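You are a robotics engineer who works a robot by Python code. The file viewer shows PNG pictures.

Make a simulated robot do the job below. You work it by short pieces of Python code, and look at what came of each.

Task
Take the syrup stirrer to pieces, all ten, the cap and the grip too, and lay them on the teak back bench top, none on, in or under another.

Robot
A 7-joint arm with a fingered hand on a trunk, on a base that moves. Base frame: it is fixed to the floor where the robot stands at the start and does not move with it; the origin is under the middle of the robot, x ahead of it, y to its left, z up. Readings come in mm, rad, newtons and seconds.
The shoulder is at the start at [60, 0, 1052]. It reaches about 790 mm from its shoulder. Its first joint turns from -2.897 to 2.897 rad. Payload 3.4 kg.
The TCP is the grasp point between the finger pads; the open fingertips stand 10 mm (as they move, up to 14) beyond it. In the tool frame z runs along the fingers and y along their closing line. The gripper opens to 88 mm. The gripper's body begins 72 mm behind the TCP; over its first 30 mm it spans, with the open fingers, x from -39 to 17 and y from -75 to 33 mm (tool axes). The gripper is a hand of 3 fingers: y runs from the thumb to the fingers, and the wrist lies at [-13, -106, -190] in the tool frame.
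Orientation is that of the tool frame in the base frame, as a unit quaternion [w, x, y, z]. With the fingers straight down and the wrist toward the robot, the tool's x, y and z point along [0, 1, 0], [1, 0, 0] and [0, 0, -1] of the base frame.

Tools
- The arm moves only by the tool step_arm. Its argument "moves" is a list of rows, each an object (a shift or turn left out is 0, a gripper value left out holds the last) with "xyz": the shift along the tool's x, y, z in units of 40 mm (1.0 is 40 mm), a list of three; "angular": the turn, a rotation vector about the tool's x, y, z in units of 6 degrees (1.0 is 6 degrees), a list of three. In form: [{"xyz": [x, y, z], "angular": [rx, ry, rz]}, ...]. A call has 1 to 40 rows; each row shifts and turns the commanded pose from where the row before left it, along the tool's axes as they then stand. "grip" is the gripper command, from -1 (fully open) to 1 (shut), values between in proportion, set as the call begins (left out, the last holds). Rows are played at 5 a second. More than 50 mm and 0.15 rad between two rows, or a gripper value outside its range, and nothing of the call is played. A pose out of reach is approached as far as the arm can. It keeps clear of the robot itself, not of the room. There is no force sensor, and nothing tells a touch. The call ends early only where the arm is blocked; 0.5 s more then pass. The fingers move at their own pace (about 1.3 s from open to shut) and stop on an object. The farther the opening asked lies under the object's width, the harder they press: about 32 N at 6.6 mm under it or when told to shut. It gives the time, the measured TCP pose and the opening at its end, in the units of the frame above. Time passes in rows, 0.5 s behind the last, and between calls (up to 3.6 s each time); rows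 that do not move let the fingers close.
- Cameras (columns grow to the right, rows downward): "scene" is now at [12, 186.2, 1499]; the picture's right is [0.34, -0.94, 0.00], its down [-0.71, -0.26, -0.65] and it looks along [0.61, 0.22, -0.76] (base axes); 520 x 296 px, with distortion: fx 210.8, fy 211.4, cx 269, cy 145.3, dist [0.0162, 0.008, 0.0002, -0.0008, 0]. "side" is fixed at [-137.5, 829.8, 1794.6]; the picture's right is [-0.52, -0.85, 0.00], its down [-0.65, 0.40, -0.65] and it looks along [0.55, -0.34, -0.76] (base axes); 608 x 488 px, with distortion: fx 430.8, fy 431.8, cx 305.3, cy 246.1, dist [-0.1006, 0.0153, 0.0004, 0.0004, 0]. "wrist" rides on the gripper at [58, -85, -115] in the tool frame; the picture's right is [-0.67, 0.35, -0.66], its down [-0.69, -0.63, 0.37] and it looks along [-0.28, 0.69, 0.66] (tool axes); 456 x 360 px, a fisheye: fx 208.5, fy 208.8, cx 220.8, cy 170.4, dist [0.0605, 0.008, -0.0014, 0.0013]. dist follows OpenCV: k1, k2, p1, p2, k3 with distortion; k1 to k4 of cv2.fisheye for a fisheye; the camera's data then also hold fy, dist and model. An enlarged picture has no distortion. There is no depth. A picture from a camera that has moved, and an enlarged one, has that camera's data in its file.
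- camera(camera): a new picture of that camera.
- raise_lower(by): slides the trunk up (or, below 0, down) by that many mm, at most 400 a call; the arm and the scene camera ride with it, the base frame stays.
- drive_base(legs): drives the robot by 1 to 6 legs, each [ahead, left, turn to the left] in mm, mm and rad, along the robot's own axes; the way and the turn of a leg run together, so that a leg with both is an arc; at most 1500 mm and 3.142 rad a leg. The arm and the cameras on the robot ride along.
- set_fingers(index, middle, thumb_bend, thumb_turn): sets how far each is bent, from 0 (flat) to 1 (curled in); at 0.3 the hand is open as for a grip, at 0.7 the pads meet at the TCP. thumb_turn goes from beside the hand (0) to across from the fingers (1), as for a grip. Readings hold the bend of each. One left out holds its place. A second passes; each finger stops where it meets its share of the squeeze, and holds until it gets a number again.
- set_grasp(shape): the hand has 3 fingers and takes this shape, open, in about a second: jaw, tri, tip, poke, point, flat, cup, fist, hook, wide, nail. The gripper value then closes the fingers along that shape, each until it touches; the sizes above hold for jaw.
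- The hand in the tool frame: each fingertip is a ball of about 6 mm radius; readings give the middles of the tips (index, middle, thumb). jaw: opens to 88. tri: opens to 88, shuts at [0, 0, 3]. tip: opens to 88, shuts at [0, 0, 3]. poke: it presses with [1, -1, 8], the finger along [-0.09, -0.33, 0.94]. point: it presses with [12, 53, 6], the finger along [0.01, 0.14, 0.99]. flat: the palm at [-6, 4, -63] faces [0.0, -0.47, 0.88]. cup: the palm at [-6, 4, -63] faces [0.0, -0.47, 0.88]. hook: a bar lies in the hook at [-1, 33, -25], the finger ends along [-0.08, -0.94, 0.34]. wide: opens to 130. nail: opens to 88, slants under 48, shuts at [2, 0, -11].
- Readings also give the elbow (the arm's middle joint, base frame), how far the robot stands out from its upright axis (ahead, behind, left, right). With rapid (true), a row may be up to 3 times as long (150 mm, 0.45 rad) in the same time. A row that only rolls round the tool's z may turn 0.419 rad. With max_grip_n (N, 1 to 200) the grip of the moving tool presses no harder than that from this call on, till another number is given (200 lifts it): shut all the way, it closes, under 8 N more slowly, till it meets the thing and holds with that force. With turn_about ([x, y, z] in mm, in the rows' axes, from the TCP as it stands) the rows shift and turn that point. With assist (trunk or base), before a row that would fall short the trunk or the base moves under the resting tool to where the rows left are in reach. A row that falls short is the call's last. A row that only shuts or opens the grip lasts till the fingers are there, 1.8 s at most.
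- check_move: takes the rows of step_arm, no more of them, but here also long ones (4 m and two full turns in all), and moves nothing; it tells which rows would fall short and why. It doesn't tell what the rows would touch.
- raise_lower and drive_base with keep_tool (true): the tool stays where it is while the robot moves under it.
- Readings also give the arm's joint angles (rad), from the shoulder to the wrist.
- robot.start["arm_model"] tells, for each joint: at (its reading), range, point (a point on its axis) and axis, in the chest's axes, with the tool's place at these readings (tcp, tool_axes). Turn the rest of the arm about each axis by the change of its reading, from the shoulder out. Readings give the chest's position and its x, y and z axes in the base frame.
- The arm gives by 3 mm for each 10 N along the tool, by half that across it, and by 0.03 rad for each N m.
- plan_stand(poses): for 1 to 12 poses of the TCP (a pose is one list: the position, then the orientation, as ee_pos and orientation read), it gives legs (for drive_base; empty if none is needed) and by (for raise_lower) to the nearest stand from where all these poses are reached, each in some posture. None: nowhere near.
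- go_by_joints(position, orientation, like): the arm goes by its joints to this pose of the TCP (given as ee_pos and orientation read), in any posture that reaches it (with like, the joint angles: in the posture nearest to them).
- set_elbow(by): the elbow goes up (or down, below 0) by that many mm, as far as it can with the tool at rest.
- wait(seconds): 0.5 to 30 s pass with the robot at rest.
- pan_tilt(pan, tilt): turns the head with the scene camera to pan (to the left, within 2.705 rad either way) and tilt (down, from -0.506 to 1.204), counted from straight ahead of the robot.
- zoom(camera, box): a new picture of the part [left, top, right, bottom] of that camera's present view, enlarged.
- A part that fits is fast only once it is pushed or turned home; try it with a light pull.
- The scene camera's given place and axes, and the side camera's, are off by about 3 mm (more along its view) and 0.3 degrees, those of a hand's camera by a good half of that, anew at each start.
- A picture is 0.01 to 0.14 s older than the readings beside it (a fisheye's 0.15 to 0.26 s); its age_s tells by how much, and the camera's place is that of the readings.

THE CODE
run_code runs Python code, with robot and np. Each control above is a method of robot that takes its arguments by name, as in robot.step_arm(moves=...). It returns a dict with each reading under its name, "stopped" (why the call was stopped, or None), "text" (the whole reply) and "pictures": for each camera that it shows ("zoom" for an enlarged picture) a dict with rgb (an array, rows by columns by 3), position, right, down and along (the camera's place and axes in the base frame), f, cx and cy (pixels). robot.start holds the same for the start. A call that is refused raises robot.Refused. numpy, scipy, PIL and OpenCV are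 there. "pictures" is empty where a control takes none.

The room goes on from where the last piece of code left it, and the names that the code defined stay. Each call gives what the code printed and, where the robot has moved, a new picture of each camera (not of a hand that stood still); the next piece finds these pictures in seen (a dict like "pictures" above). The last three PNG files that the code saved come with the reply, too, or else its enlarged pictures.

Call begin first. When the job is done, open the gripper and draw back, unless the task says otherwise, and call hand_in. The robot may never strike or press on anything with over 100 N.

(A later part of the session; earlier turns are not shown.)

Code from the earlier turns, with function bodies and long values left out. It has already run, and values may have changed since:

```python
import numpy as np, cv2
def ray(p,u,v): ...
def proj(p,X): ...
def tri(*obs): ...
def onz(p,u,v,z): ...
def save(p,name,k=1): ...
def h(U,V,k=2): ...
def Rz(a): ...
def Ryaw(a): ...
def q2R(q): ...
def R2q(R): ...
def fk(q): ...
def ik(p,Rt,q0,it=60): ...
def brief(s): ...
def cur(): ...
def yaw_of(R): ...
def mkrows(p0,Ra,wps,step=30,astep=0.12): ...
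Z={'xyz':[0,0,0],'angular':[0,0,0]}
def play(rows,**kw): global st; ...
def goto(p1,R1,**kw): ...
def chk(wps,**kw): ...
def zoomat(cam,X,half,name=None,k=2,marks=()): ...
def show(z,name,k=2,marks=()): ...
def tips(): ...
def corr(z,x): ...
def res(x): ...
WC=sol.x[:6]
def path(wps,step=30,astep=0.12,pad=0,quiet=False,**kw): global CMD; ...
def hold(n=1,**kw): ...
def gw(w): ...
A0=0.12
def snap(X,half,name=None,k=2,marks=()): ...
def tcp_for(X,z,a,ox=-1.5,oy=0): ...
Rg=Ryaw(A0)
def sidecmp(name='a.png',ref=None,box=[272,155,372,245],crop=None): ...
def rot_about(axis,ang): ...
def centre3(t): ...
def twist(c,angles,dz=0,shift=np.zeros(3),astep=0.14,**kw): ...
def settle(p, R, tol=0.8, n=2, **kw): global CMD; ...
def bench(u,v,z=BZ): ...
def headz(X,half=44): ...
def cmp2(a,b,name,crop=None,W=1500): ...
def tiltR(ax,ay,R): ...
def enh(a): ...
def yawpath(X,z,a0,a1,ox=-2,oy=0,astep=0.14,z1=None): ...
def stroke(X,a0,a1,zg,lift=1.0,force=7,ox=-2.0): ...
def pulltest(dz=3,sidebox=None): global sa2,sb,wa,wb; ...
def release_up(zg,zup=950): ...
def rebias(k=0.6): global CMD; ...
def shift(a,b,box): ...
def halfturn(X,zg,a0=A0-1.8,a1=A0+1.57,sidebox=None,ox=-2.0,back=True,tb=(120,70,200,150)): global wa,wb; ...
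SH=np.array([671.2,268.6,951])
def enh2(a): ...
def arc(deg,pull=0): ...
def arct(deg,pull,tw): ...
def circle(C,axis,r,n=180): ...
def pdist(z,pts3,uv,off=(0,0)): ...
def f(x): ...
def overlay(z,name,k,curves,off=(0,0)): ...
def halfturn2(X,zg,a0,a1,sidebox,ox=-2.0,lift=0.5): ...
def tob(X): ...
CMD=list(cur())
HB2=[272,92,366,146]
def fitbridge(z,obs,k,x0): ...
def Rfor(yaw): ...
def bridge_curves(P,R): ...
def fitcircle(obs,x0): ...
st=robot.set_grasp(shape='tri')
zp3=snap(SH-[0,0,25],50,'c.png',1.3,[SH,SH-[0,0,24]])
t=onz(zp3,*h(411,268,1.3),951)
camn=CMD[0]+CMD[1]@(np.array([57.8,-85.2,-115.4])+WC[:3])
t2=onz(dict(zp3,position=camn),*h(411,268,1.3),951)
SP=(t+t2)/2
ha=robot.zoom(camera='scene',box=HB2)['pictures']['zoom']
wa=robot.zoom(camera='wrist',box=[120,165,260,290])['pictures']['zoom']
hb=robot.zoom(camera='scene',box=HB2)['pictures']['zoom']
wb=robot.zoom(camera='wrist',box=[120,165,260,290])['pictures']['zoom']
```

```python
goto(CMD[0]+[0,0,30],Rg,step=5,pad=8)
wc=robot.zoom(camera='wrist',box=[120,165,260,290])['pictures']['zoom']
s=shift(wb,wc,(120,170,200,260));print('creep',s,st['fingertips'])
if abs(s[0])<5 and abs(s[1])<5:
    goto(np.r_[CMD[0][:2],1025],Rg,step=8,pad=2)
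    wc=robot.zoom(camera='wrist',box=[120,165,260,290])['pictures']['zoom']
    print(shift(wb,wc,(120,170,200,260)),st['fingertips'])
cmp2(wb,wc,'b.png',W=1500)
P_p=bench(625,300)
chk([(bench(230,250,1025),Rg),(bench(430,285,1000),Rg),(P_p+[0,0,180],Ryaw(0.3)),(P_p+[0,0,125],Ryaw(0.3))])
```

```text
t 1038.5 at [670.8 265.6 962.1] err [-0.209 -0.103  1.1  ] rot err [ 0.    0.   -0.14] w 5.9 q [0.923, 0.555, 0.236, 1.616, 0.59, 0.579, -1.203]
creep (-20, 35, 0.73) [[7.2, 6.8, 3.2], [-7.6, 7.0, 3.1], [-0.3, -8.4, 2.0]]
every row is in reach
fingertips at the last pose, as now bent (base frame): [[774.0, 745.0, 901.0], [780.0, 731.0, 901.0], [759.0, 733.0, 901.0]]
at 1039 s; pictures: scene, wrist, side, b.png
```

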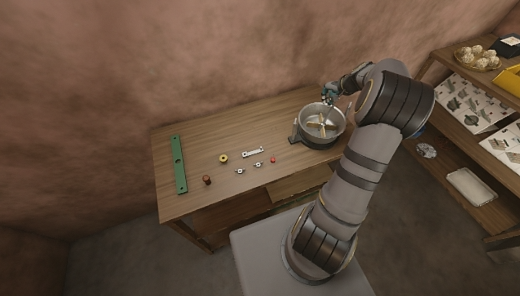

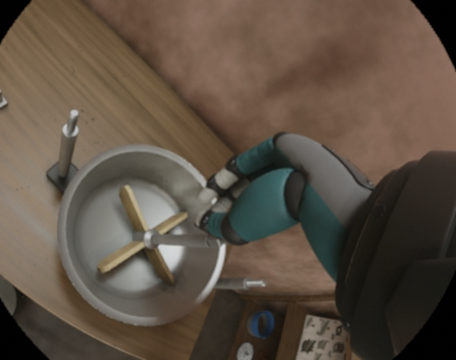

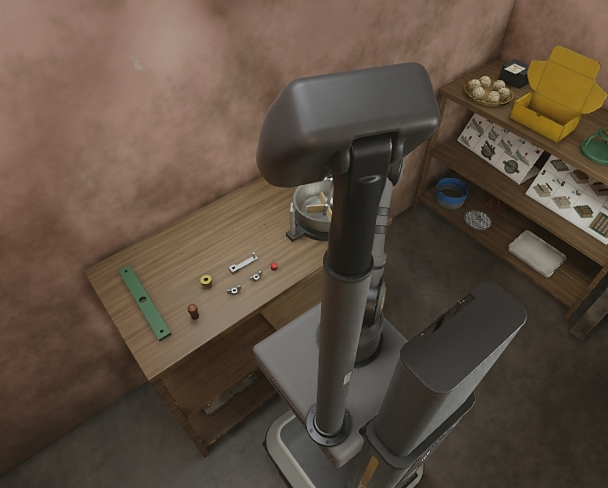

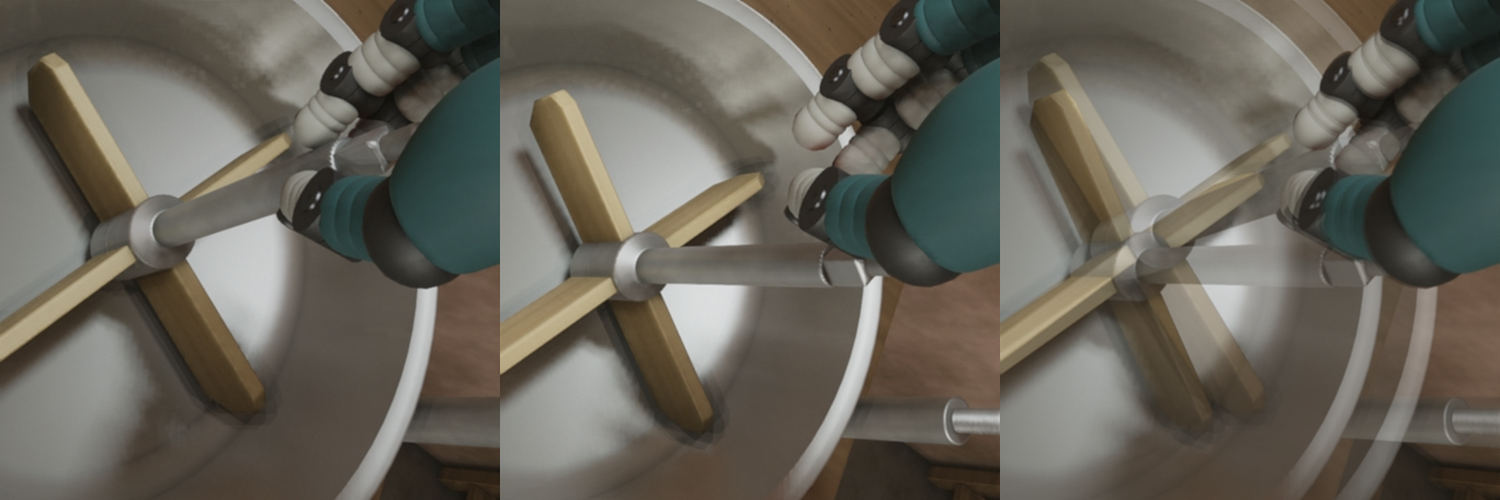

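```python
hb=robot.zoom(camera='scene',box=HB2)['pictures']['zoom'];save(hb,'a.png',2)
zq=snap(SH-[0,10,40],70,'b.png',2,[SH])
```

```text
at 1039 s; pictures: a.png, b.png
```

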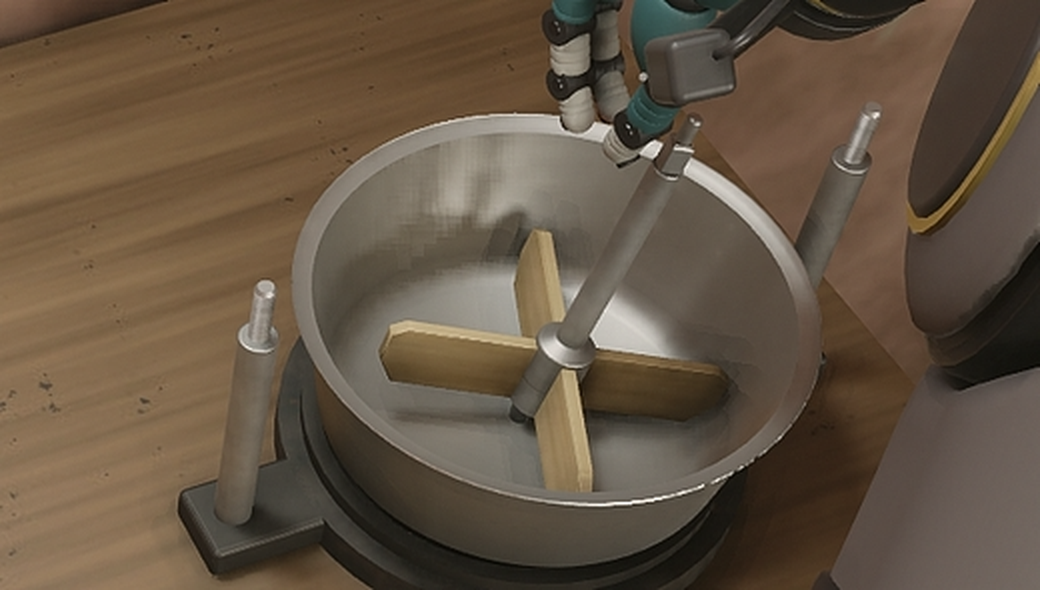

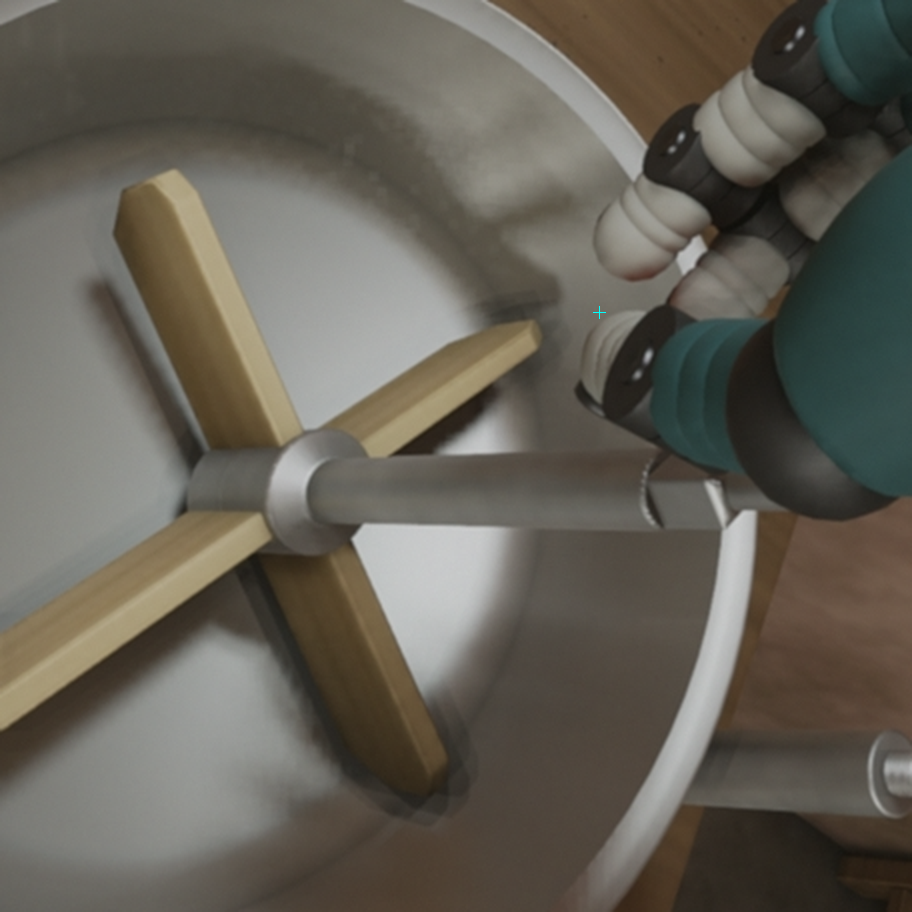

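```python
a=snap(np.array([672,250,900.]),90,'a.png',2)
b=robot.zoom(camera='scene',box=HB2)['pictures']['zoom'];save(b,'b.png',2)
c=robot.camera(camera='scene')['pictures']['scene'];save(c,'c.png',2)
print(a['position'],b['position'])
```

```text
[ 580.715  313.079 1078.097] [ 147.5  630.1 1531.4]
at 1039 s; pictures: a.png, b.png, c.png
```

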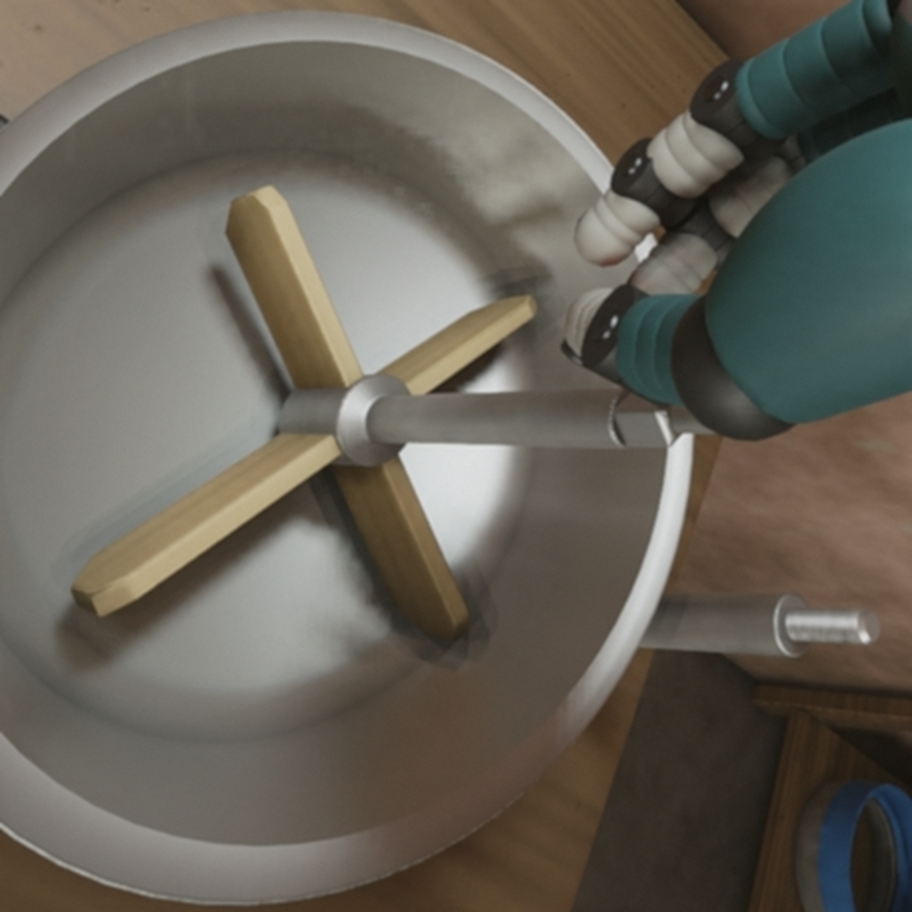

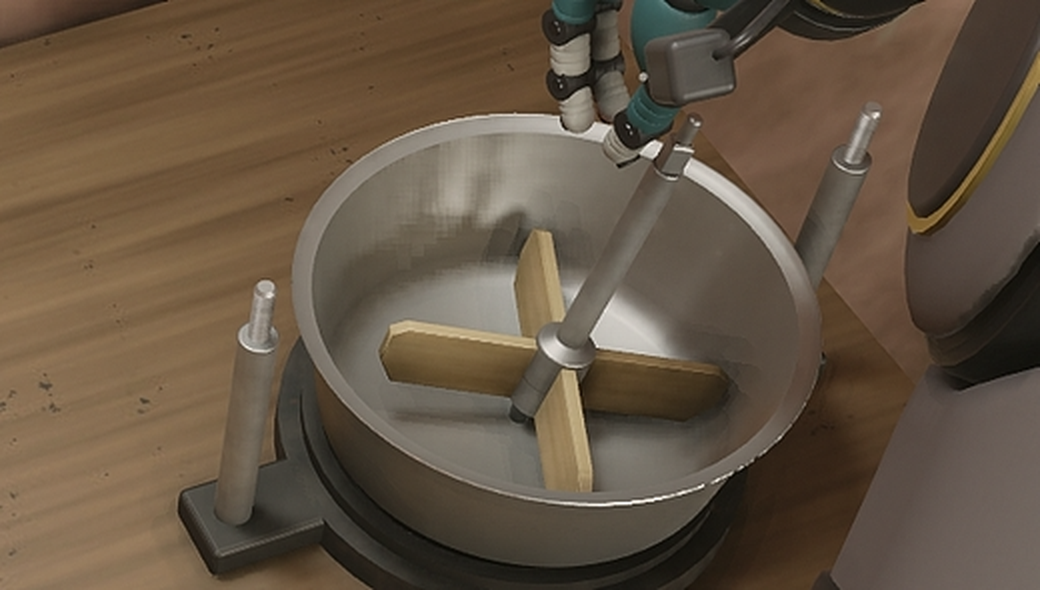

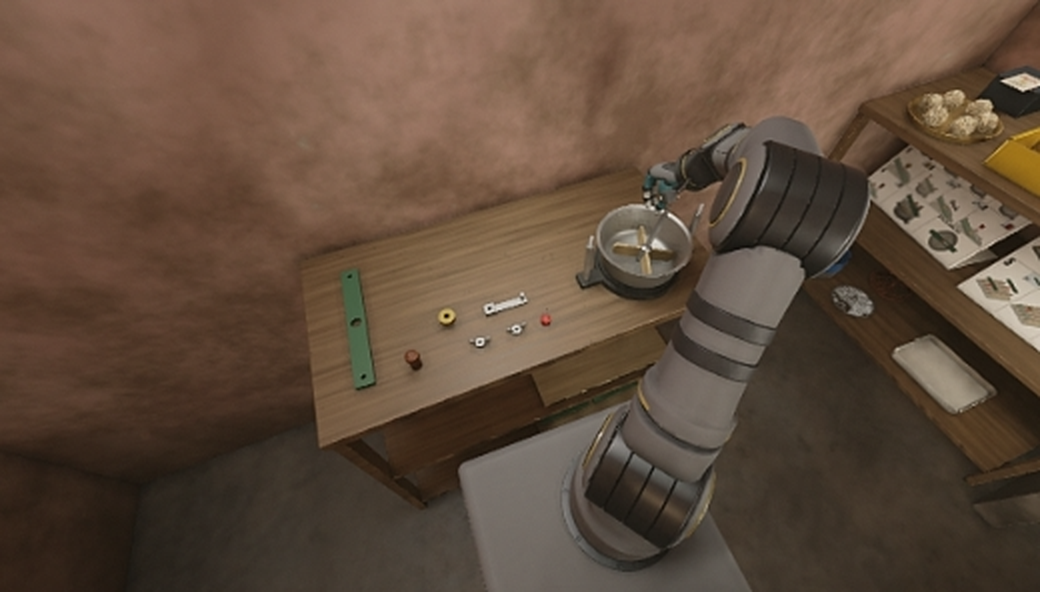

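```python
goto(np.array([671,275,1005.]),Rg,pad=3)
a1=snap(np.array([665,245,890.]),80,'a.png',2)
goto(np.array([671,200,1005.]),Ryaw(A0+0.5),pad=3)
a2=snap(np.array([665,245,890.]),80,'b.png',2)
print(a1['position'],a2['position'])
```

```text
t 1039.7 at [ 671.   276.  1006.2] err [0.  1.  1.2] rot err [ 0.    0.   -0.14] w 5.9 q [0.885, 0.459, 0.208, 1.602, 0.546, 0.665, -1.101]
t 1041.4 at [ 671.5  200.  1005.8] err [0.5 0.  0.8] rot err [-0.05  0.15  0.06] w 5.9 q [1.005, 0.892, 0.258, 0.913, 0.454, 1.25, -1.497]
[ 580.515  322.679 1121.697] [ 567.565  199.311 1121.295]
at 1041 s; pictures: scene, wrist, side, a.png, b.png
```

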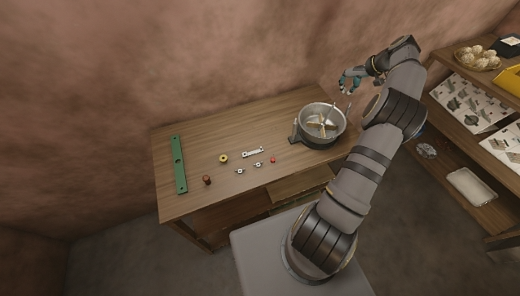

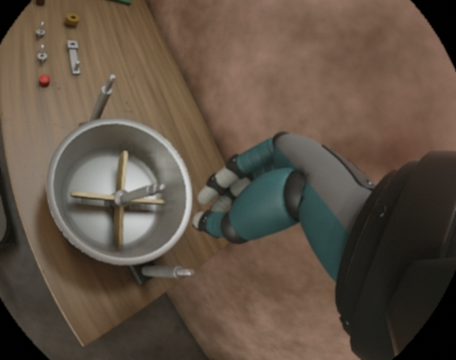

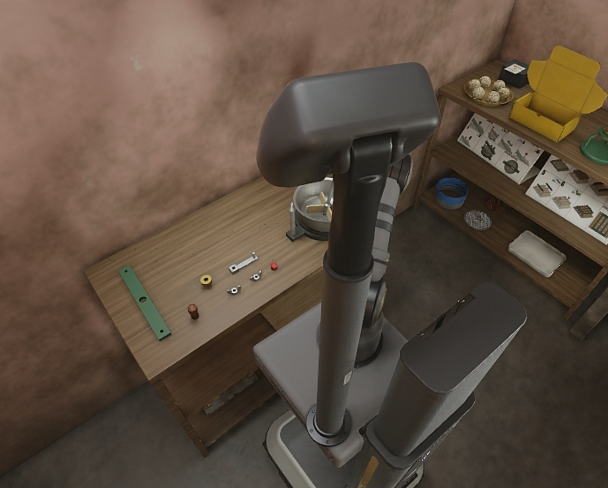

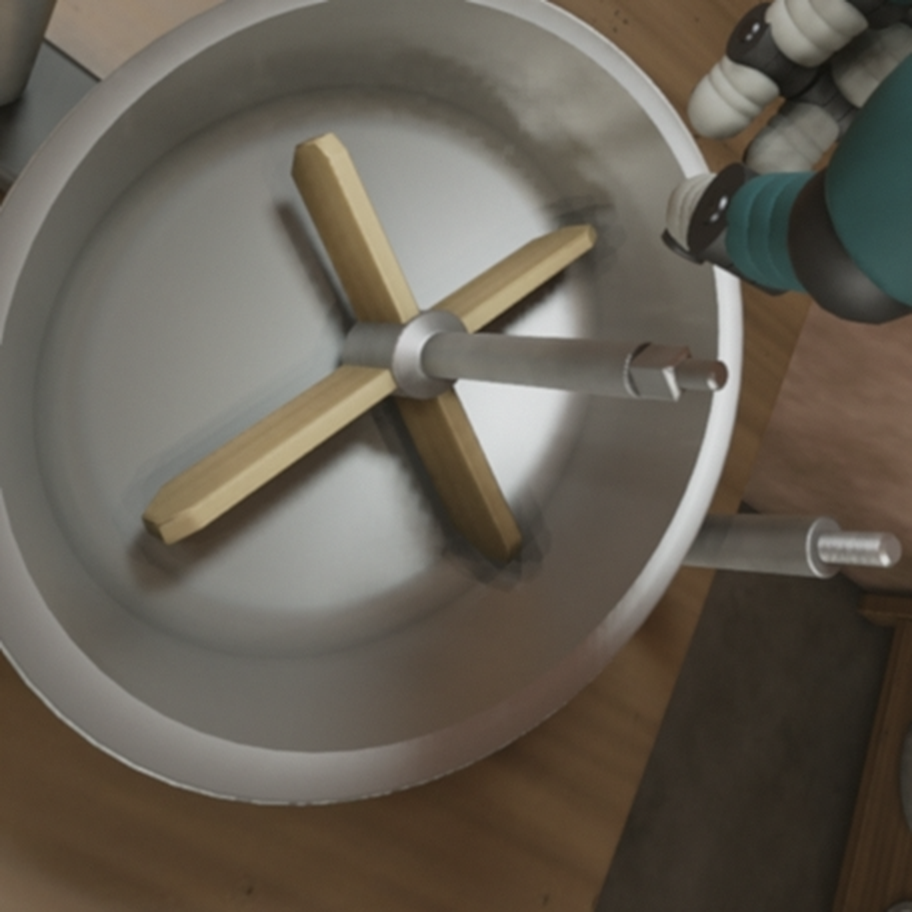

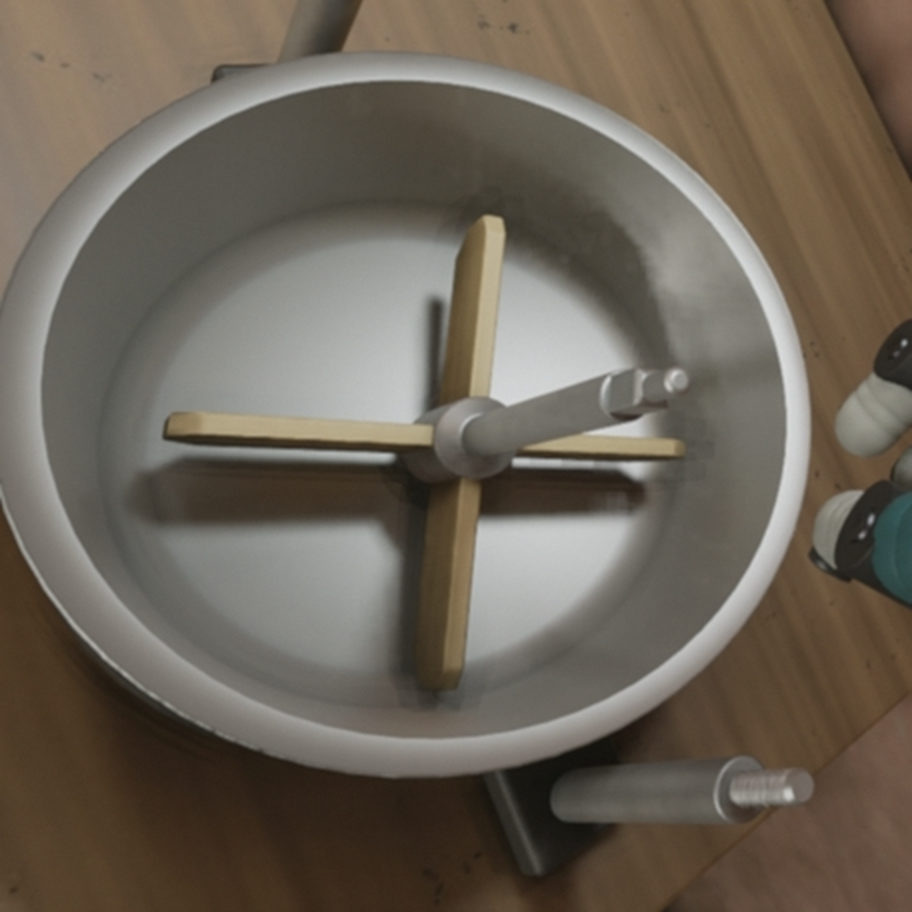

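```python
T,e=tri((a1,*h(718,375)),(a2,*h(677,379)));print('top',T,e)
C,e=tri((a1,*h(437,353)),(a2,*h(478,437)));print('collar',C,e)
print(T-C,np.linalg.norm(T-C),np.degrees(np.arccos((T-C)[2]/np.linalg.norm(T-C))))
for nm,p1,p2 in [('b_left',(327,137),(491,218)),('b_near',(168,536),(172,422)),('b_far',(592,232),(680,447)),('b_right',(516,548),(450,683)),('post',(890,550),(799,787))]:
    X,e=tri((a1,*h(*p1)),(a2,*h(*p2)));print(nm,X,e,X-C)
s1=snap(T-np.array([0,0,15.]),22,'a.png',2)
b=robot.zoom(camera='scene',box=HB2)['pictures']['zoom'];save(b,'b.png',2)
```

```text
top [665.989 235.354 959.86 ] [0.6, 0.6]
collar [669.035 255.341 844.235] [1.1, 1.1]
[ -3.046 -19.986 115.625] 117.37954268881319 9.917884359283127
b_left [687.577 321.986 849.854] [1.2, 1.2] [18.542 66.646  5.619]
b_near [602.615 275.021 841.073] [0.6, 0.6] [-66.42   19.68   -3.162]
b_far [734.457 239.138 835.967] [0.7, 0.7] [ 65.422 -16.202  -8.268]
b_right [652.252 192.281 823.787] [0.8, 0.8] [-16.783 -63.06  -20.448]
post [686.451 144.978 923.996] [0.4, 0.4] [  17.416 -110.363   79.761]
at 1041 s; pictures: a.png, b.png
```

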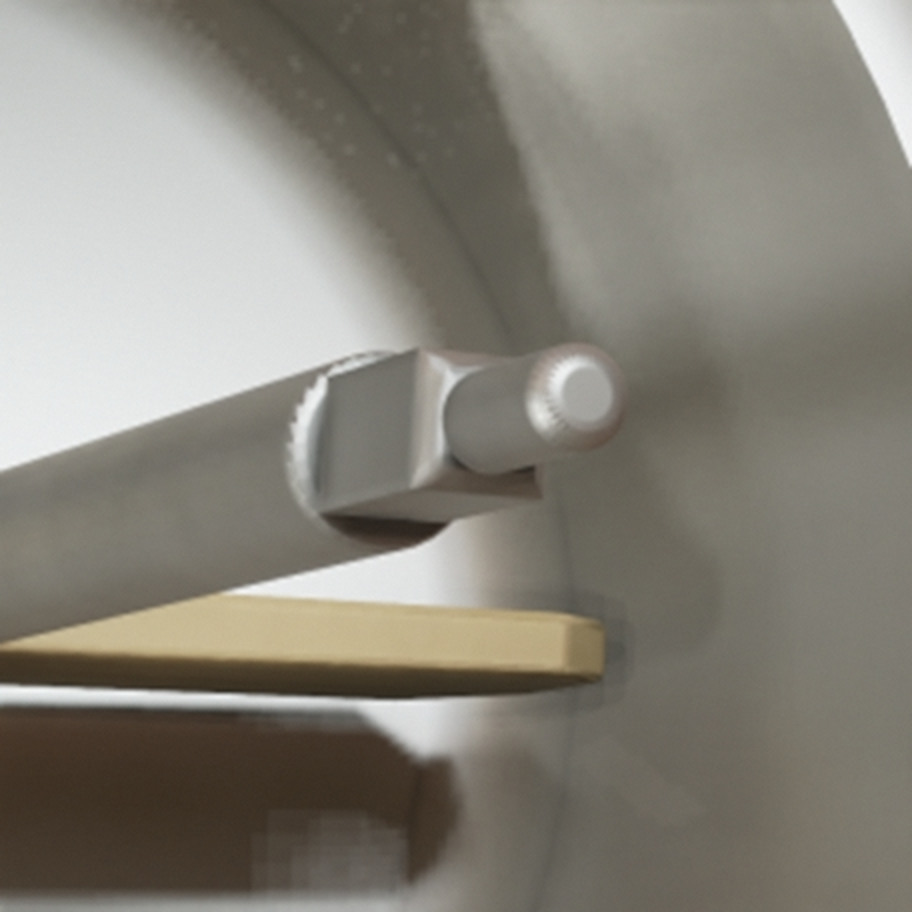

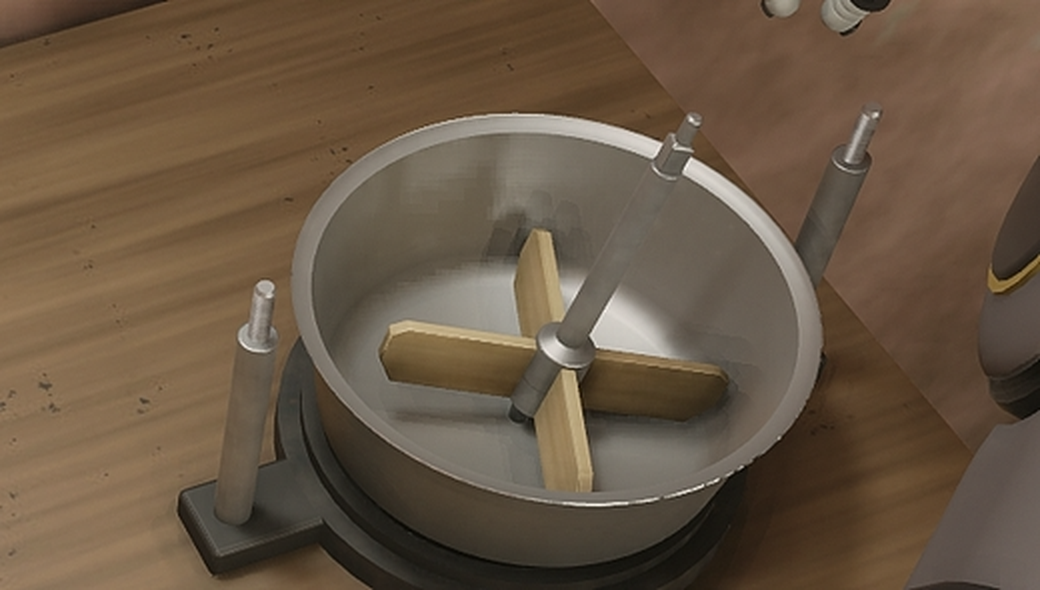

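```python
d=np.array([-0.02,-0.183,0.983]);d/=np.linalg.norm(d)
fy=np.array([0.965,-0.263,0]);fy=fy-d*(fy@d);fy/=np.linalg.norm(fy)
Rp=np.column_stack([np.cross(fy,-d),fy,-d]);print(Rp,np.linalg.det(Rp))
G=T-18*d
chk([(G+55*d,Rp),(G,Rp),(G+np.array([0,20,120.]),Ryaw(-0.26))])
st=robot.set_grasp(shape='tip');print(st['fingertips'],st['gripper_width'],st['bend'])
for w in (8,2,14,28):
    hold(2,grip=gw(w),max_grip_n=10)
```

```text
[[ 0.259  0.966  0.02 ]
 [ 0.949 -0.258  0.183]
 [ 0.182 -0.028 -0.983]] 1.0
every row is in reach
fingertips at the last pose, as now bent (base frame): [[675.0, 264.0, 1058.0], [672.0, 249.0, 1058.0], [656.0, 262.0, 1058.0]]
[[0.8, 47.6, 1.5], [-8.0, -3.8, -37.0], [-0.4, -47.4, 2.2]] 80.5 [0.32, 0.92, 0.32, 0.97]
t 1044.7 at [ 671.6  200.2 1005.7] err [0.6 0.2 0.7] w 6.3 tips [[0.2, 10.1, 2.6], [-6.0, -3.4, -40.0], [0.0, -11.3, 3.9]] None
t 1045.7 at [ 671.6  200.2 1005.7] err [0.6 0.2 0.7] w 1.6 tips [[0.8, 5.7, 2.4], [-6.5, -3.5, -40.0], [-0.5, -7.8, 2.2]] None
t 1046.7 at [ 671.6  200.2 1005.7] err [0.6 0.2 0.7] w 13.0 tips [[-0.4, 13.4, 3.0], [-6.5, -3.5, -40.0], [0.0, -13.4, 3.0]] None
t 1047.7 at [ 671.6  200.2 1005.7] err [0.6 0.2 0.7] w 26.1 tips [[-0.5, 18.5, 2.3], [-6.5, -3.5, -40.0], [0.3, -20.0, 2.6]] None
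at 1048 s; pictures: scene, wrist, side
```

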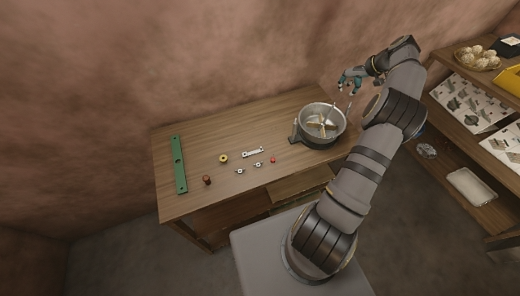

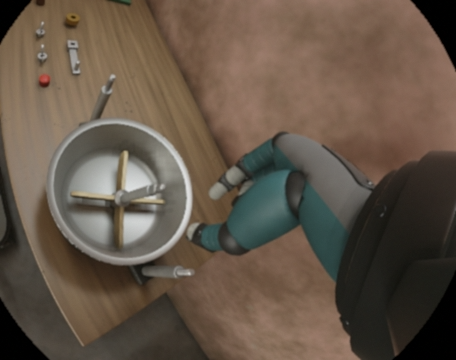

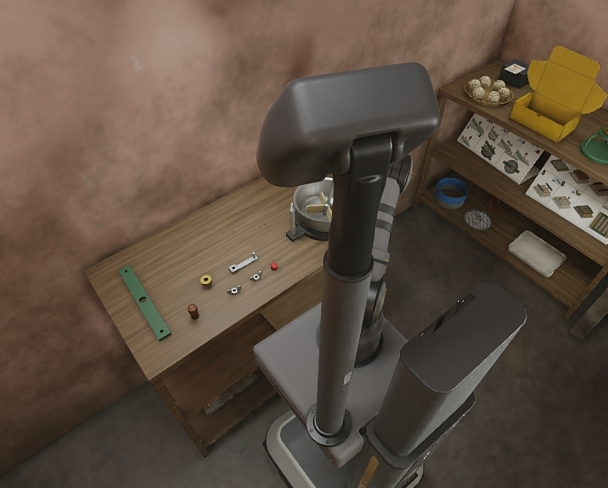

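```python
path([(G+60*d,Rp),(G+38*d,Rp)],pad=3)
s2=snap(T-10*d,30,'a.png',2,marks=[T,G])
b=robot.zoom(camera='scene',box=HB2)['pictures']['zoom'];save(b,'b.png',2)
```

```text
t 1050.1 at [665.2 232.1 977.5] err [-0.389  0.405 -2.018] rot err [-0.27  0.21 -0.07] w 26.2 q [0.89, 0.552, 0.115, 1.56, 0.597, 0.604, -0.806]
at 1050 s; pictures: scene, wrist, side, a.png, b.png
```

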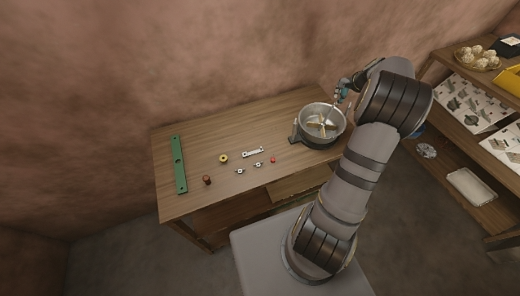

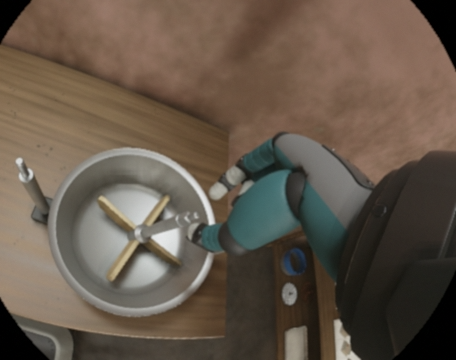

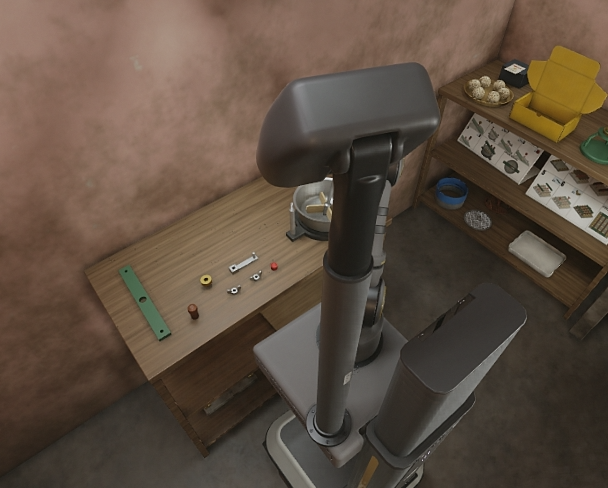

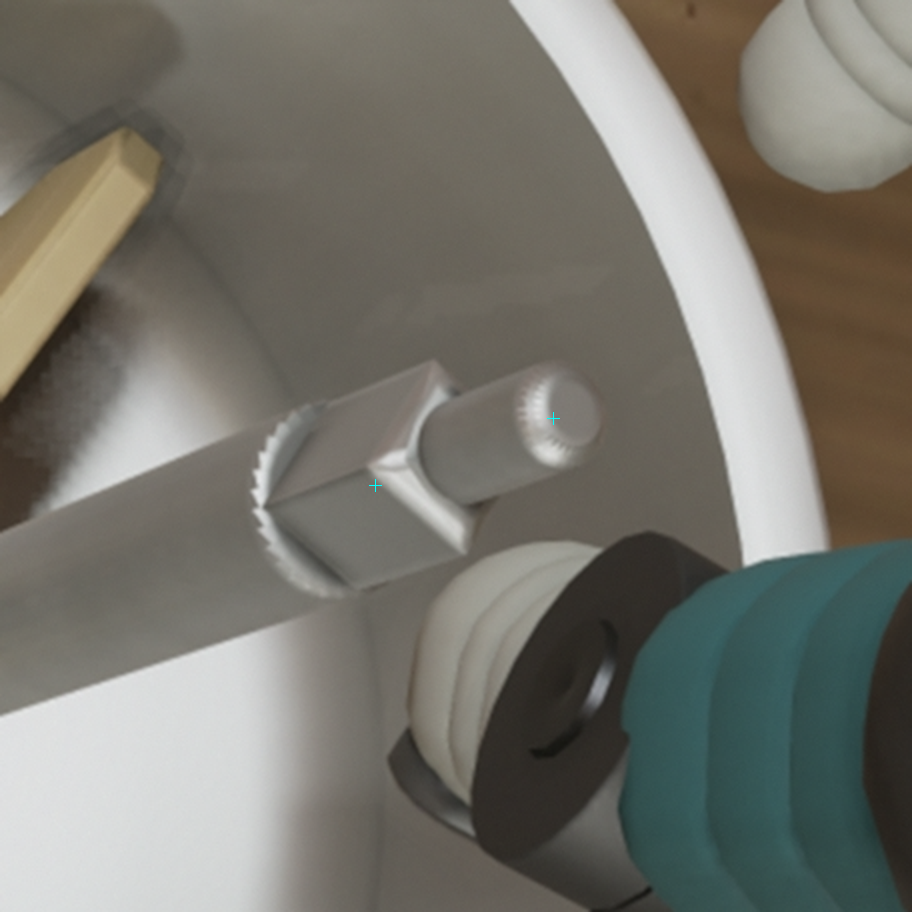

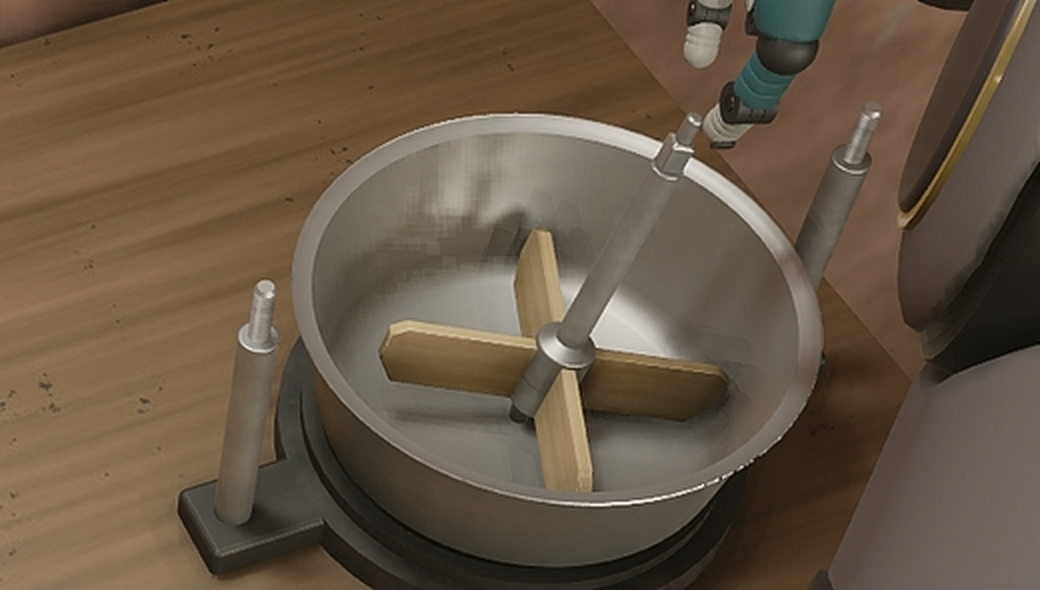

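```python
T2,e=tri((a1,*h(718,375)),(s1,*h(587,391)),(s2,*h(570,408)));print(T2,e)
goto(G+45*d,rot_about(d,-0.9)@Rp,pad=3)
s3=snap(T-10*d,30,'a.png',2,marks=[T2])
print(s3['position'])
```

```text
[666.504 234.994 959.944] [0.2, 0.4, 0.5]
t 1052.4 at [664.6 230.6 987.4] err [-0.849  0.186  1.001] rot err [-0.25  0.11  0.08] w 26.2 q [0.168, 0.586, -0.586, 1.527, 0.127, 0.667, 0.609]
[ 683.229  308.753 1118.641]
at 1052 s; pictures: scene, wrist, side, a.png
```

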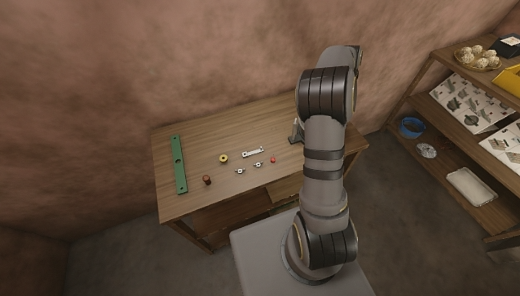

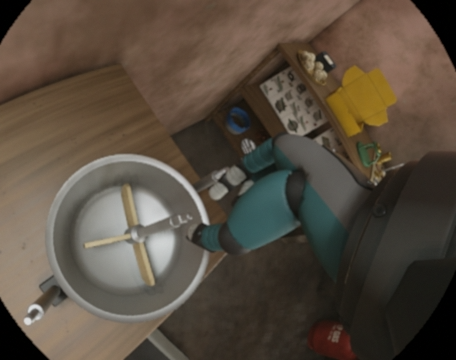

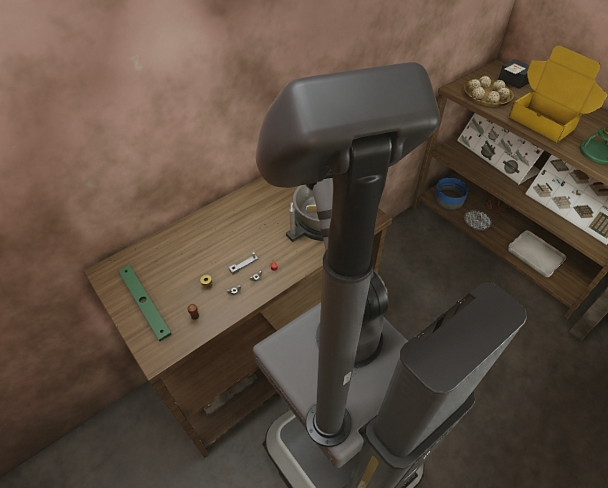

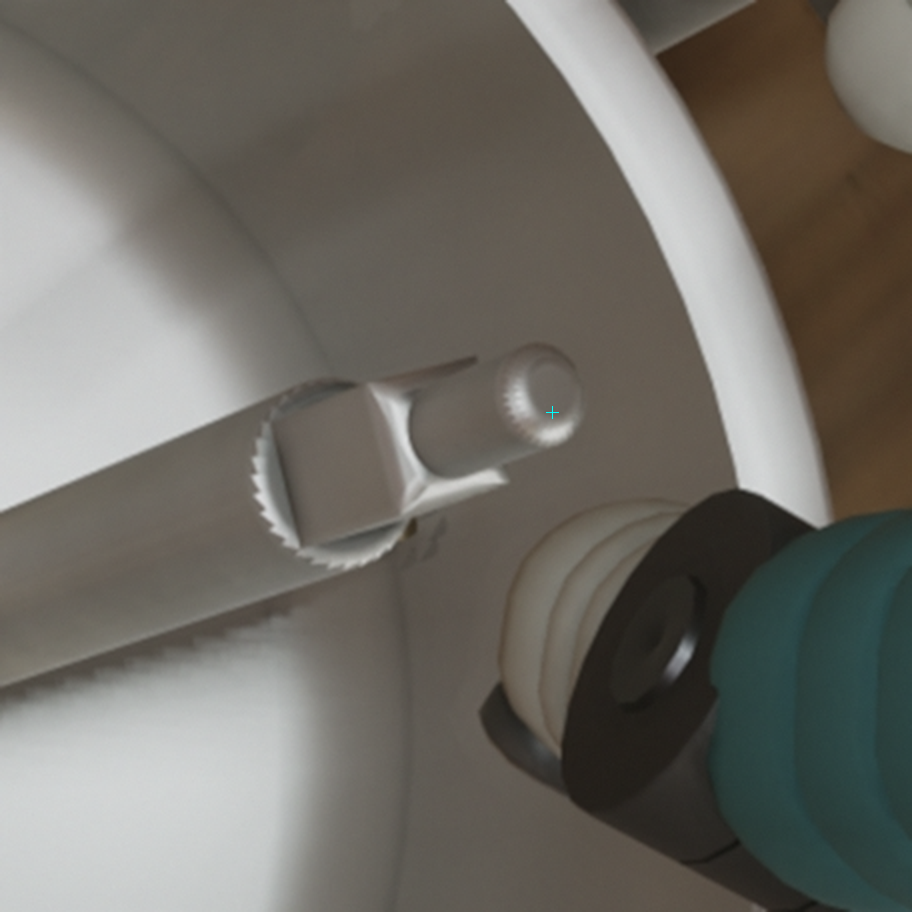

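```python
T2,e=tri((a1,*h(718,375)),(s1,*h(587,391)),(s2,*h(570,408)),(s3,*h(548,390)));print(T2,e)
# square corners on the top of the square
for nm,obs in [('near-left',[(s1,417,349),(s2,372,467),(s3,402,512)]),('far-left',[(s2,434,361),(s3,371,384)]),('near-right',[(s1,413,488),(s2,466,552),(s3,508,482)])]:
    X,e=tri(*[(p,*h(u,v)) for p,u,v in obs]);print(nm,X,e,Rp.T@(X-T2))
X,e=tri(*[(p,*h(u,v)) for p,u,v in [(s1,329,377),(s2,267,506),(s3,301,546)]]);print('nl bottom',X,e,Rp.T@(X-T2))
G=T2-18*d
path([(G+45*d,Rp),(G+25*d,Rp)],pad=2)
goto(G+4*d,Rp,step=8,pad=3)
s4=snap(T2-14*d,36,'a.png',2,marks=[T2,G]+tips())
b=robot.zoom(camera='scene',box=HB2)['pictures']['zoom'];save(b,'b.png',2)
print(Rp.T@(G-cur()[0]))
```

```text
[667.12  234.668 959.182] [0.1, 0.8, 0.3, 0.7]
near-left [664.548 241.31  948.149] [1.0, 0.4, 0.7] [ 3.63  -3.883 12.008]
far-left [672.48  238.765 947.599] [0.2, 0.2] [ 3.166  4.449 12.242]
near-right [662.535 233.95  946.641] [0.8, 0.2, 0.6] [-4.148 -3.888 12.103]
nl bottom [664.955 243.387 936.696] [1.0, 0.3, 0.7] [ 3.622 -3.701 23.653]
t 1054.9 at [667.4 232.8 965.8] err [ 0.42  -0.587 -0.262] rot err [-0.32 -0.1  -0.26] w 26.2 q [0.901, 0.571, 0.133, 1.574, 0.614, 0.569, -0.831]
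t 1056.2 at [666.5 237.7 946.1] err [-0.9    0.47   0.679] rot err [-0.32 -0.1  -0.26] w 26.2 q [0.911, 0.6, 0.157, 1.6, 0.639, 0.517, -0.871]
[-0.337  1.009  4.599]
at 1056 s; pictures: scene, wrist, side, a.png, b.png
```

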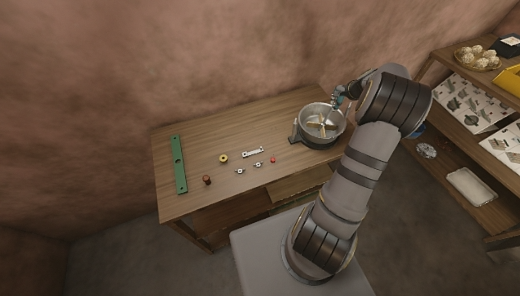

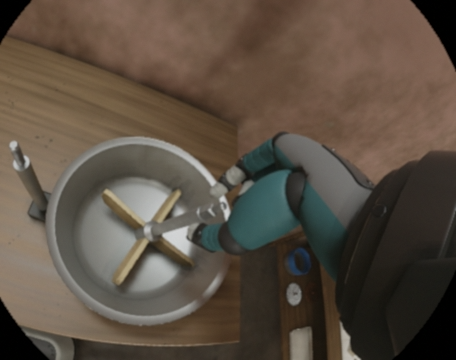

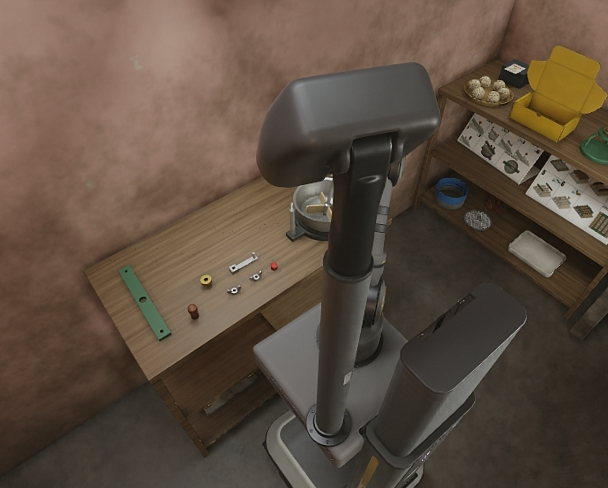

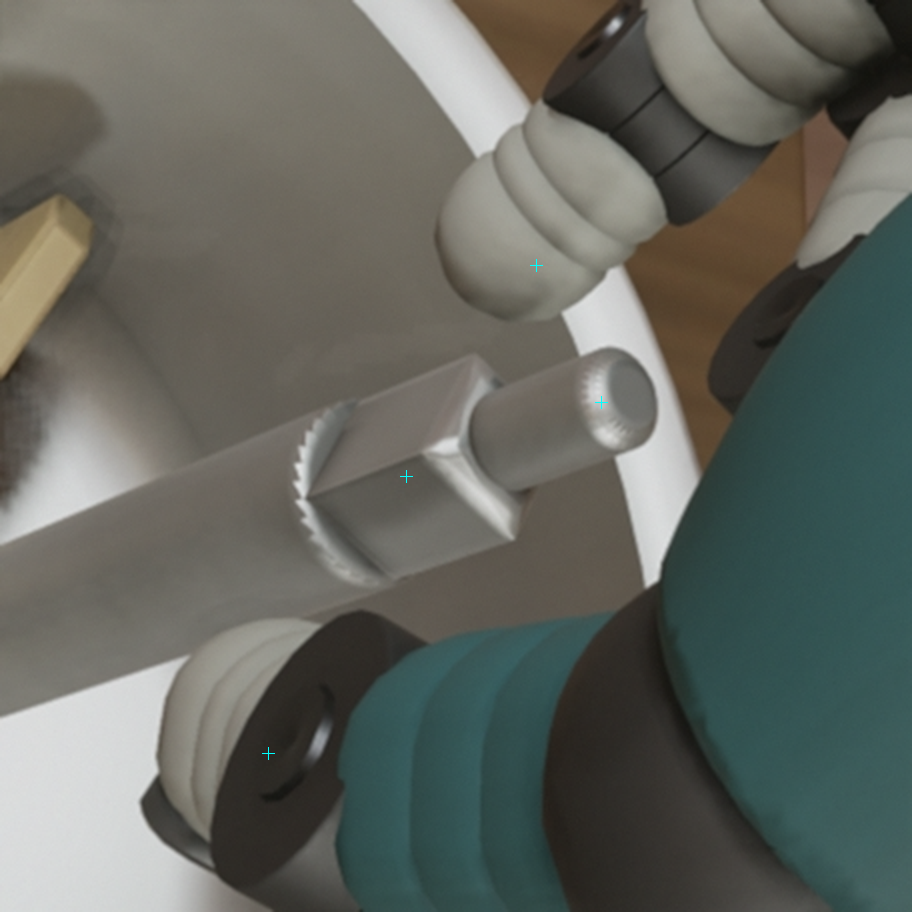

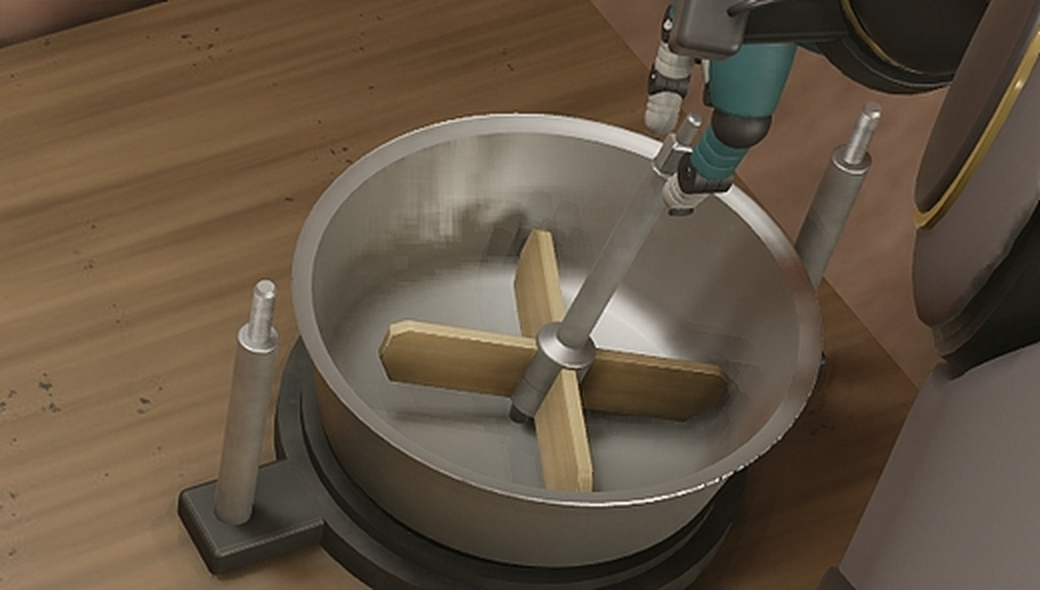

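```python
o,dd=ray(s4,*h(630,397));Tq=o+dd*((T2-o)@d)/(dd@d);print('offset in tool',Rp.T@(Tq-T2), Rp.T@(Tq-cur()[0]))
goto(CMD[0]+Rp@np.array([-0.9,1.0,0.3]),Rp,pad=2)
print(Rp.T@(Tq-cur()[0]))
hold(2,grip=gw(14),max_grip_n=5)
s5=snap(T2-14*d,30,'a.png',2,marks=tips())
hold(6,grip=1,max_grip_n=5)
s6=snap(T2-14*d,30,'b.png',2,marks=tips())
b=robot.zoom(camera='scene',box=HB2)['pictures']['zoom'];save(b,'c.png',2)
```

```text
offset in tool [-1.569  1.752 -0.   ] [ -1.906   2.762 -13.401]
t 1056.9 at [667.4 237.  946. ] err [-0.739  0.827  1.066] rot err [-0.32 -0.1  -0.26] w 26.2 q [0.911, 0.606, 0.155, 1.595, 0.637, 0.518, -0.871]
[ -1.456   1.709 -13.389]
t 1058.4 at [667.4 237.  946. ] err [-0.739  0.827  1.066] w 15.5 tips [[0.9, 11.7, 3.4], [-7.9, -2.9, -39.7], [0.2, -12.5, 1.9]] None
t 1060.3 at [667.5 237.  945.7] err [-0.639  0.827  0.766] w 8.0 tips [[1.2, 6.3, 2.6], [-8.3, -2.7, -48.3], [0.5, -9.0, 2.6]] None
at 1060 s; pictures: scene, wrist, side, a.png, b.png, c.png
```

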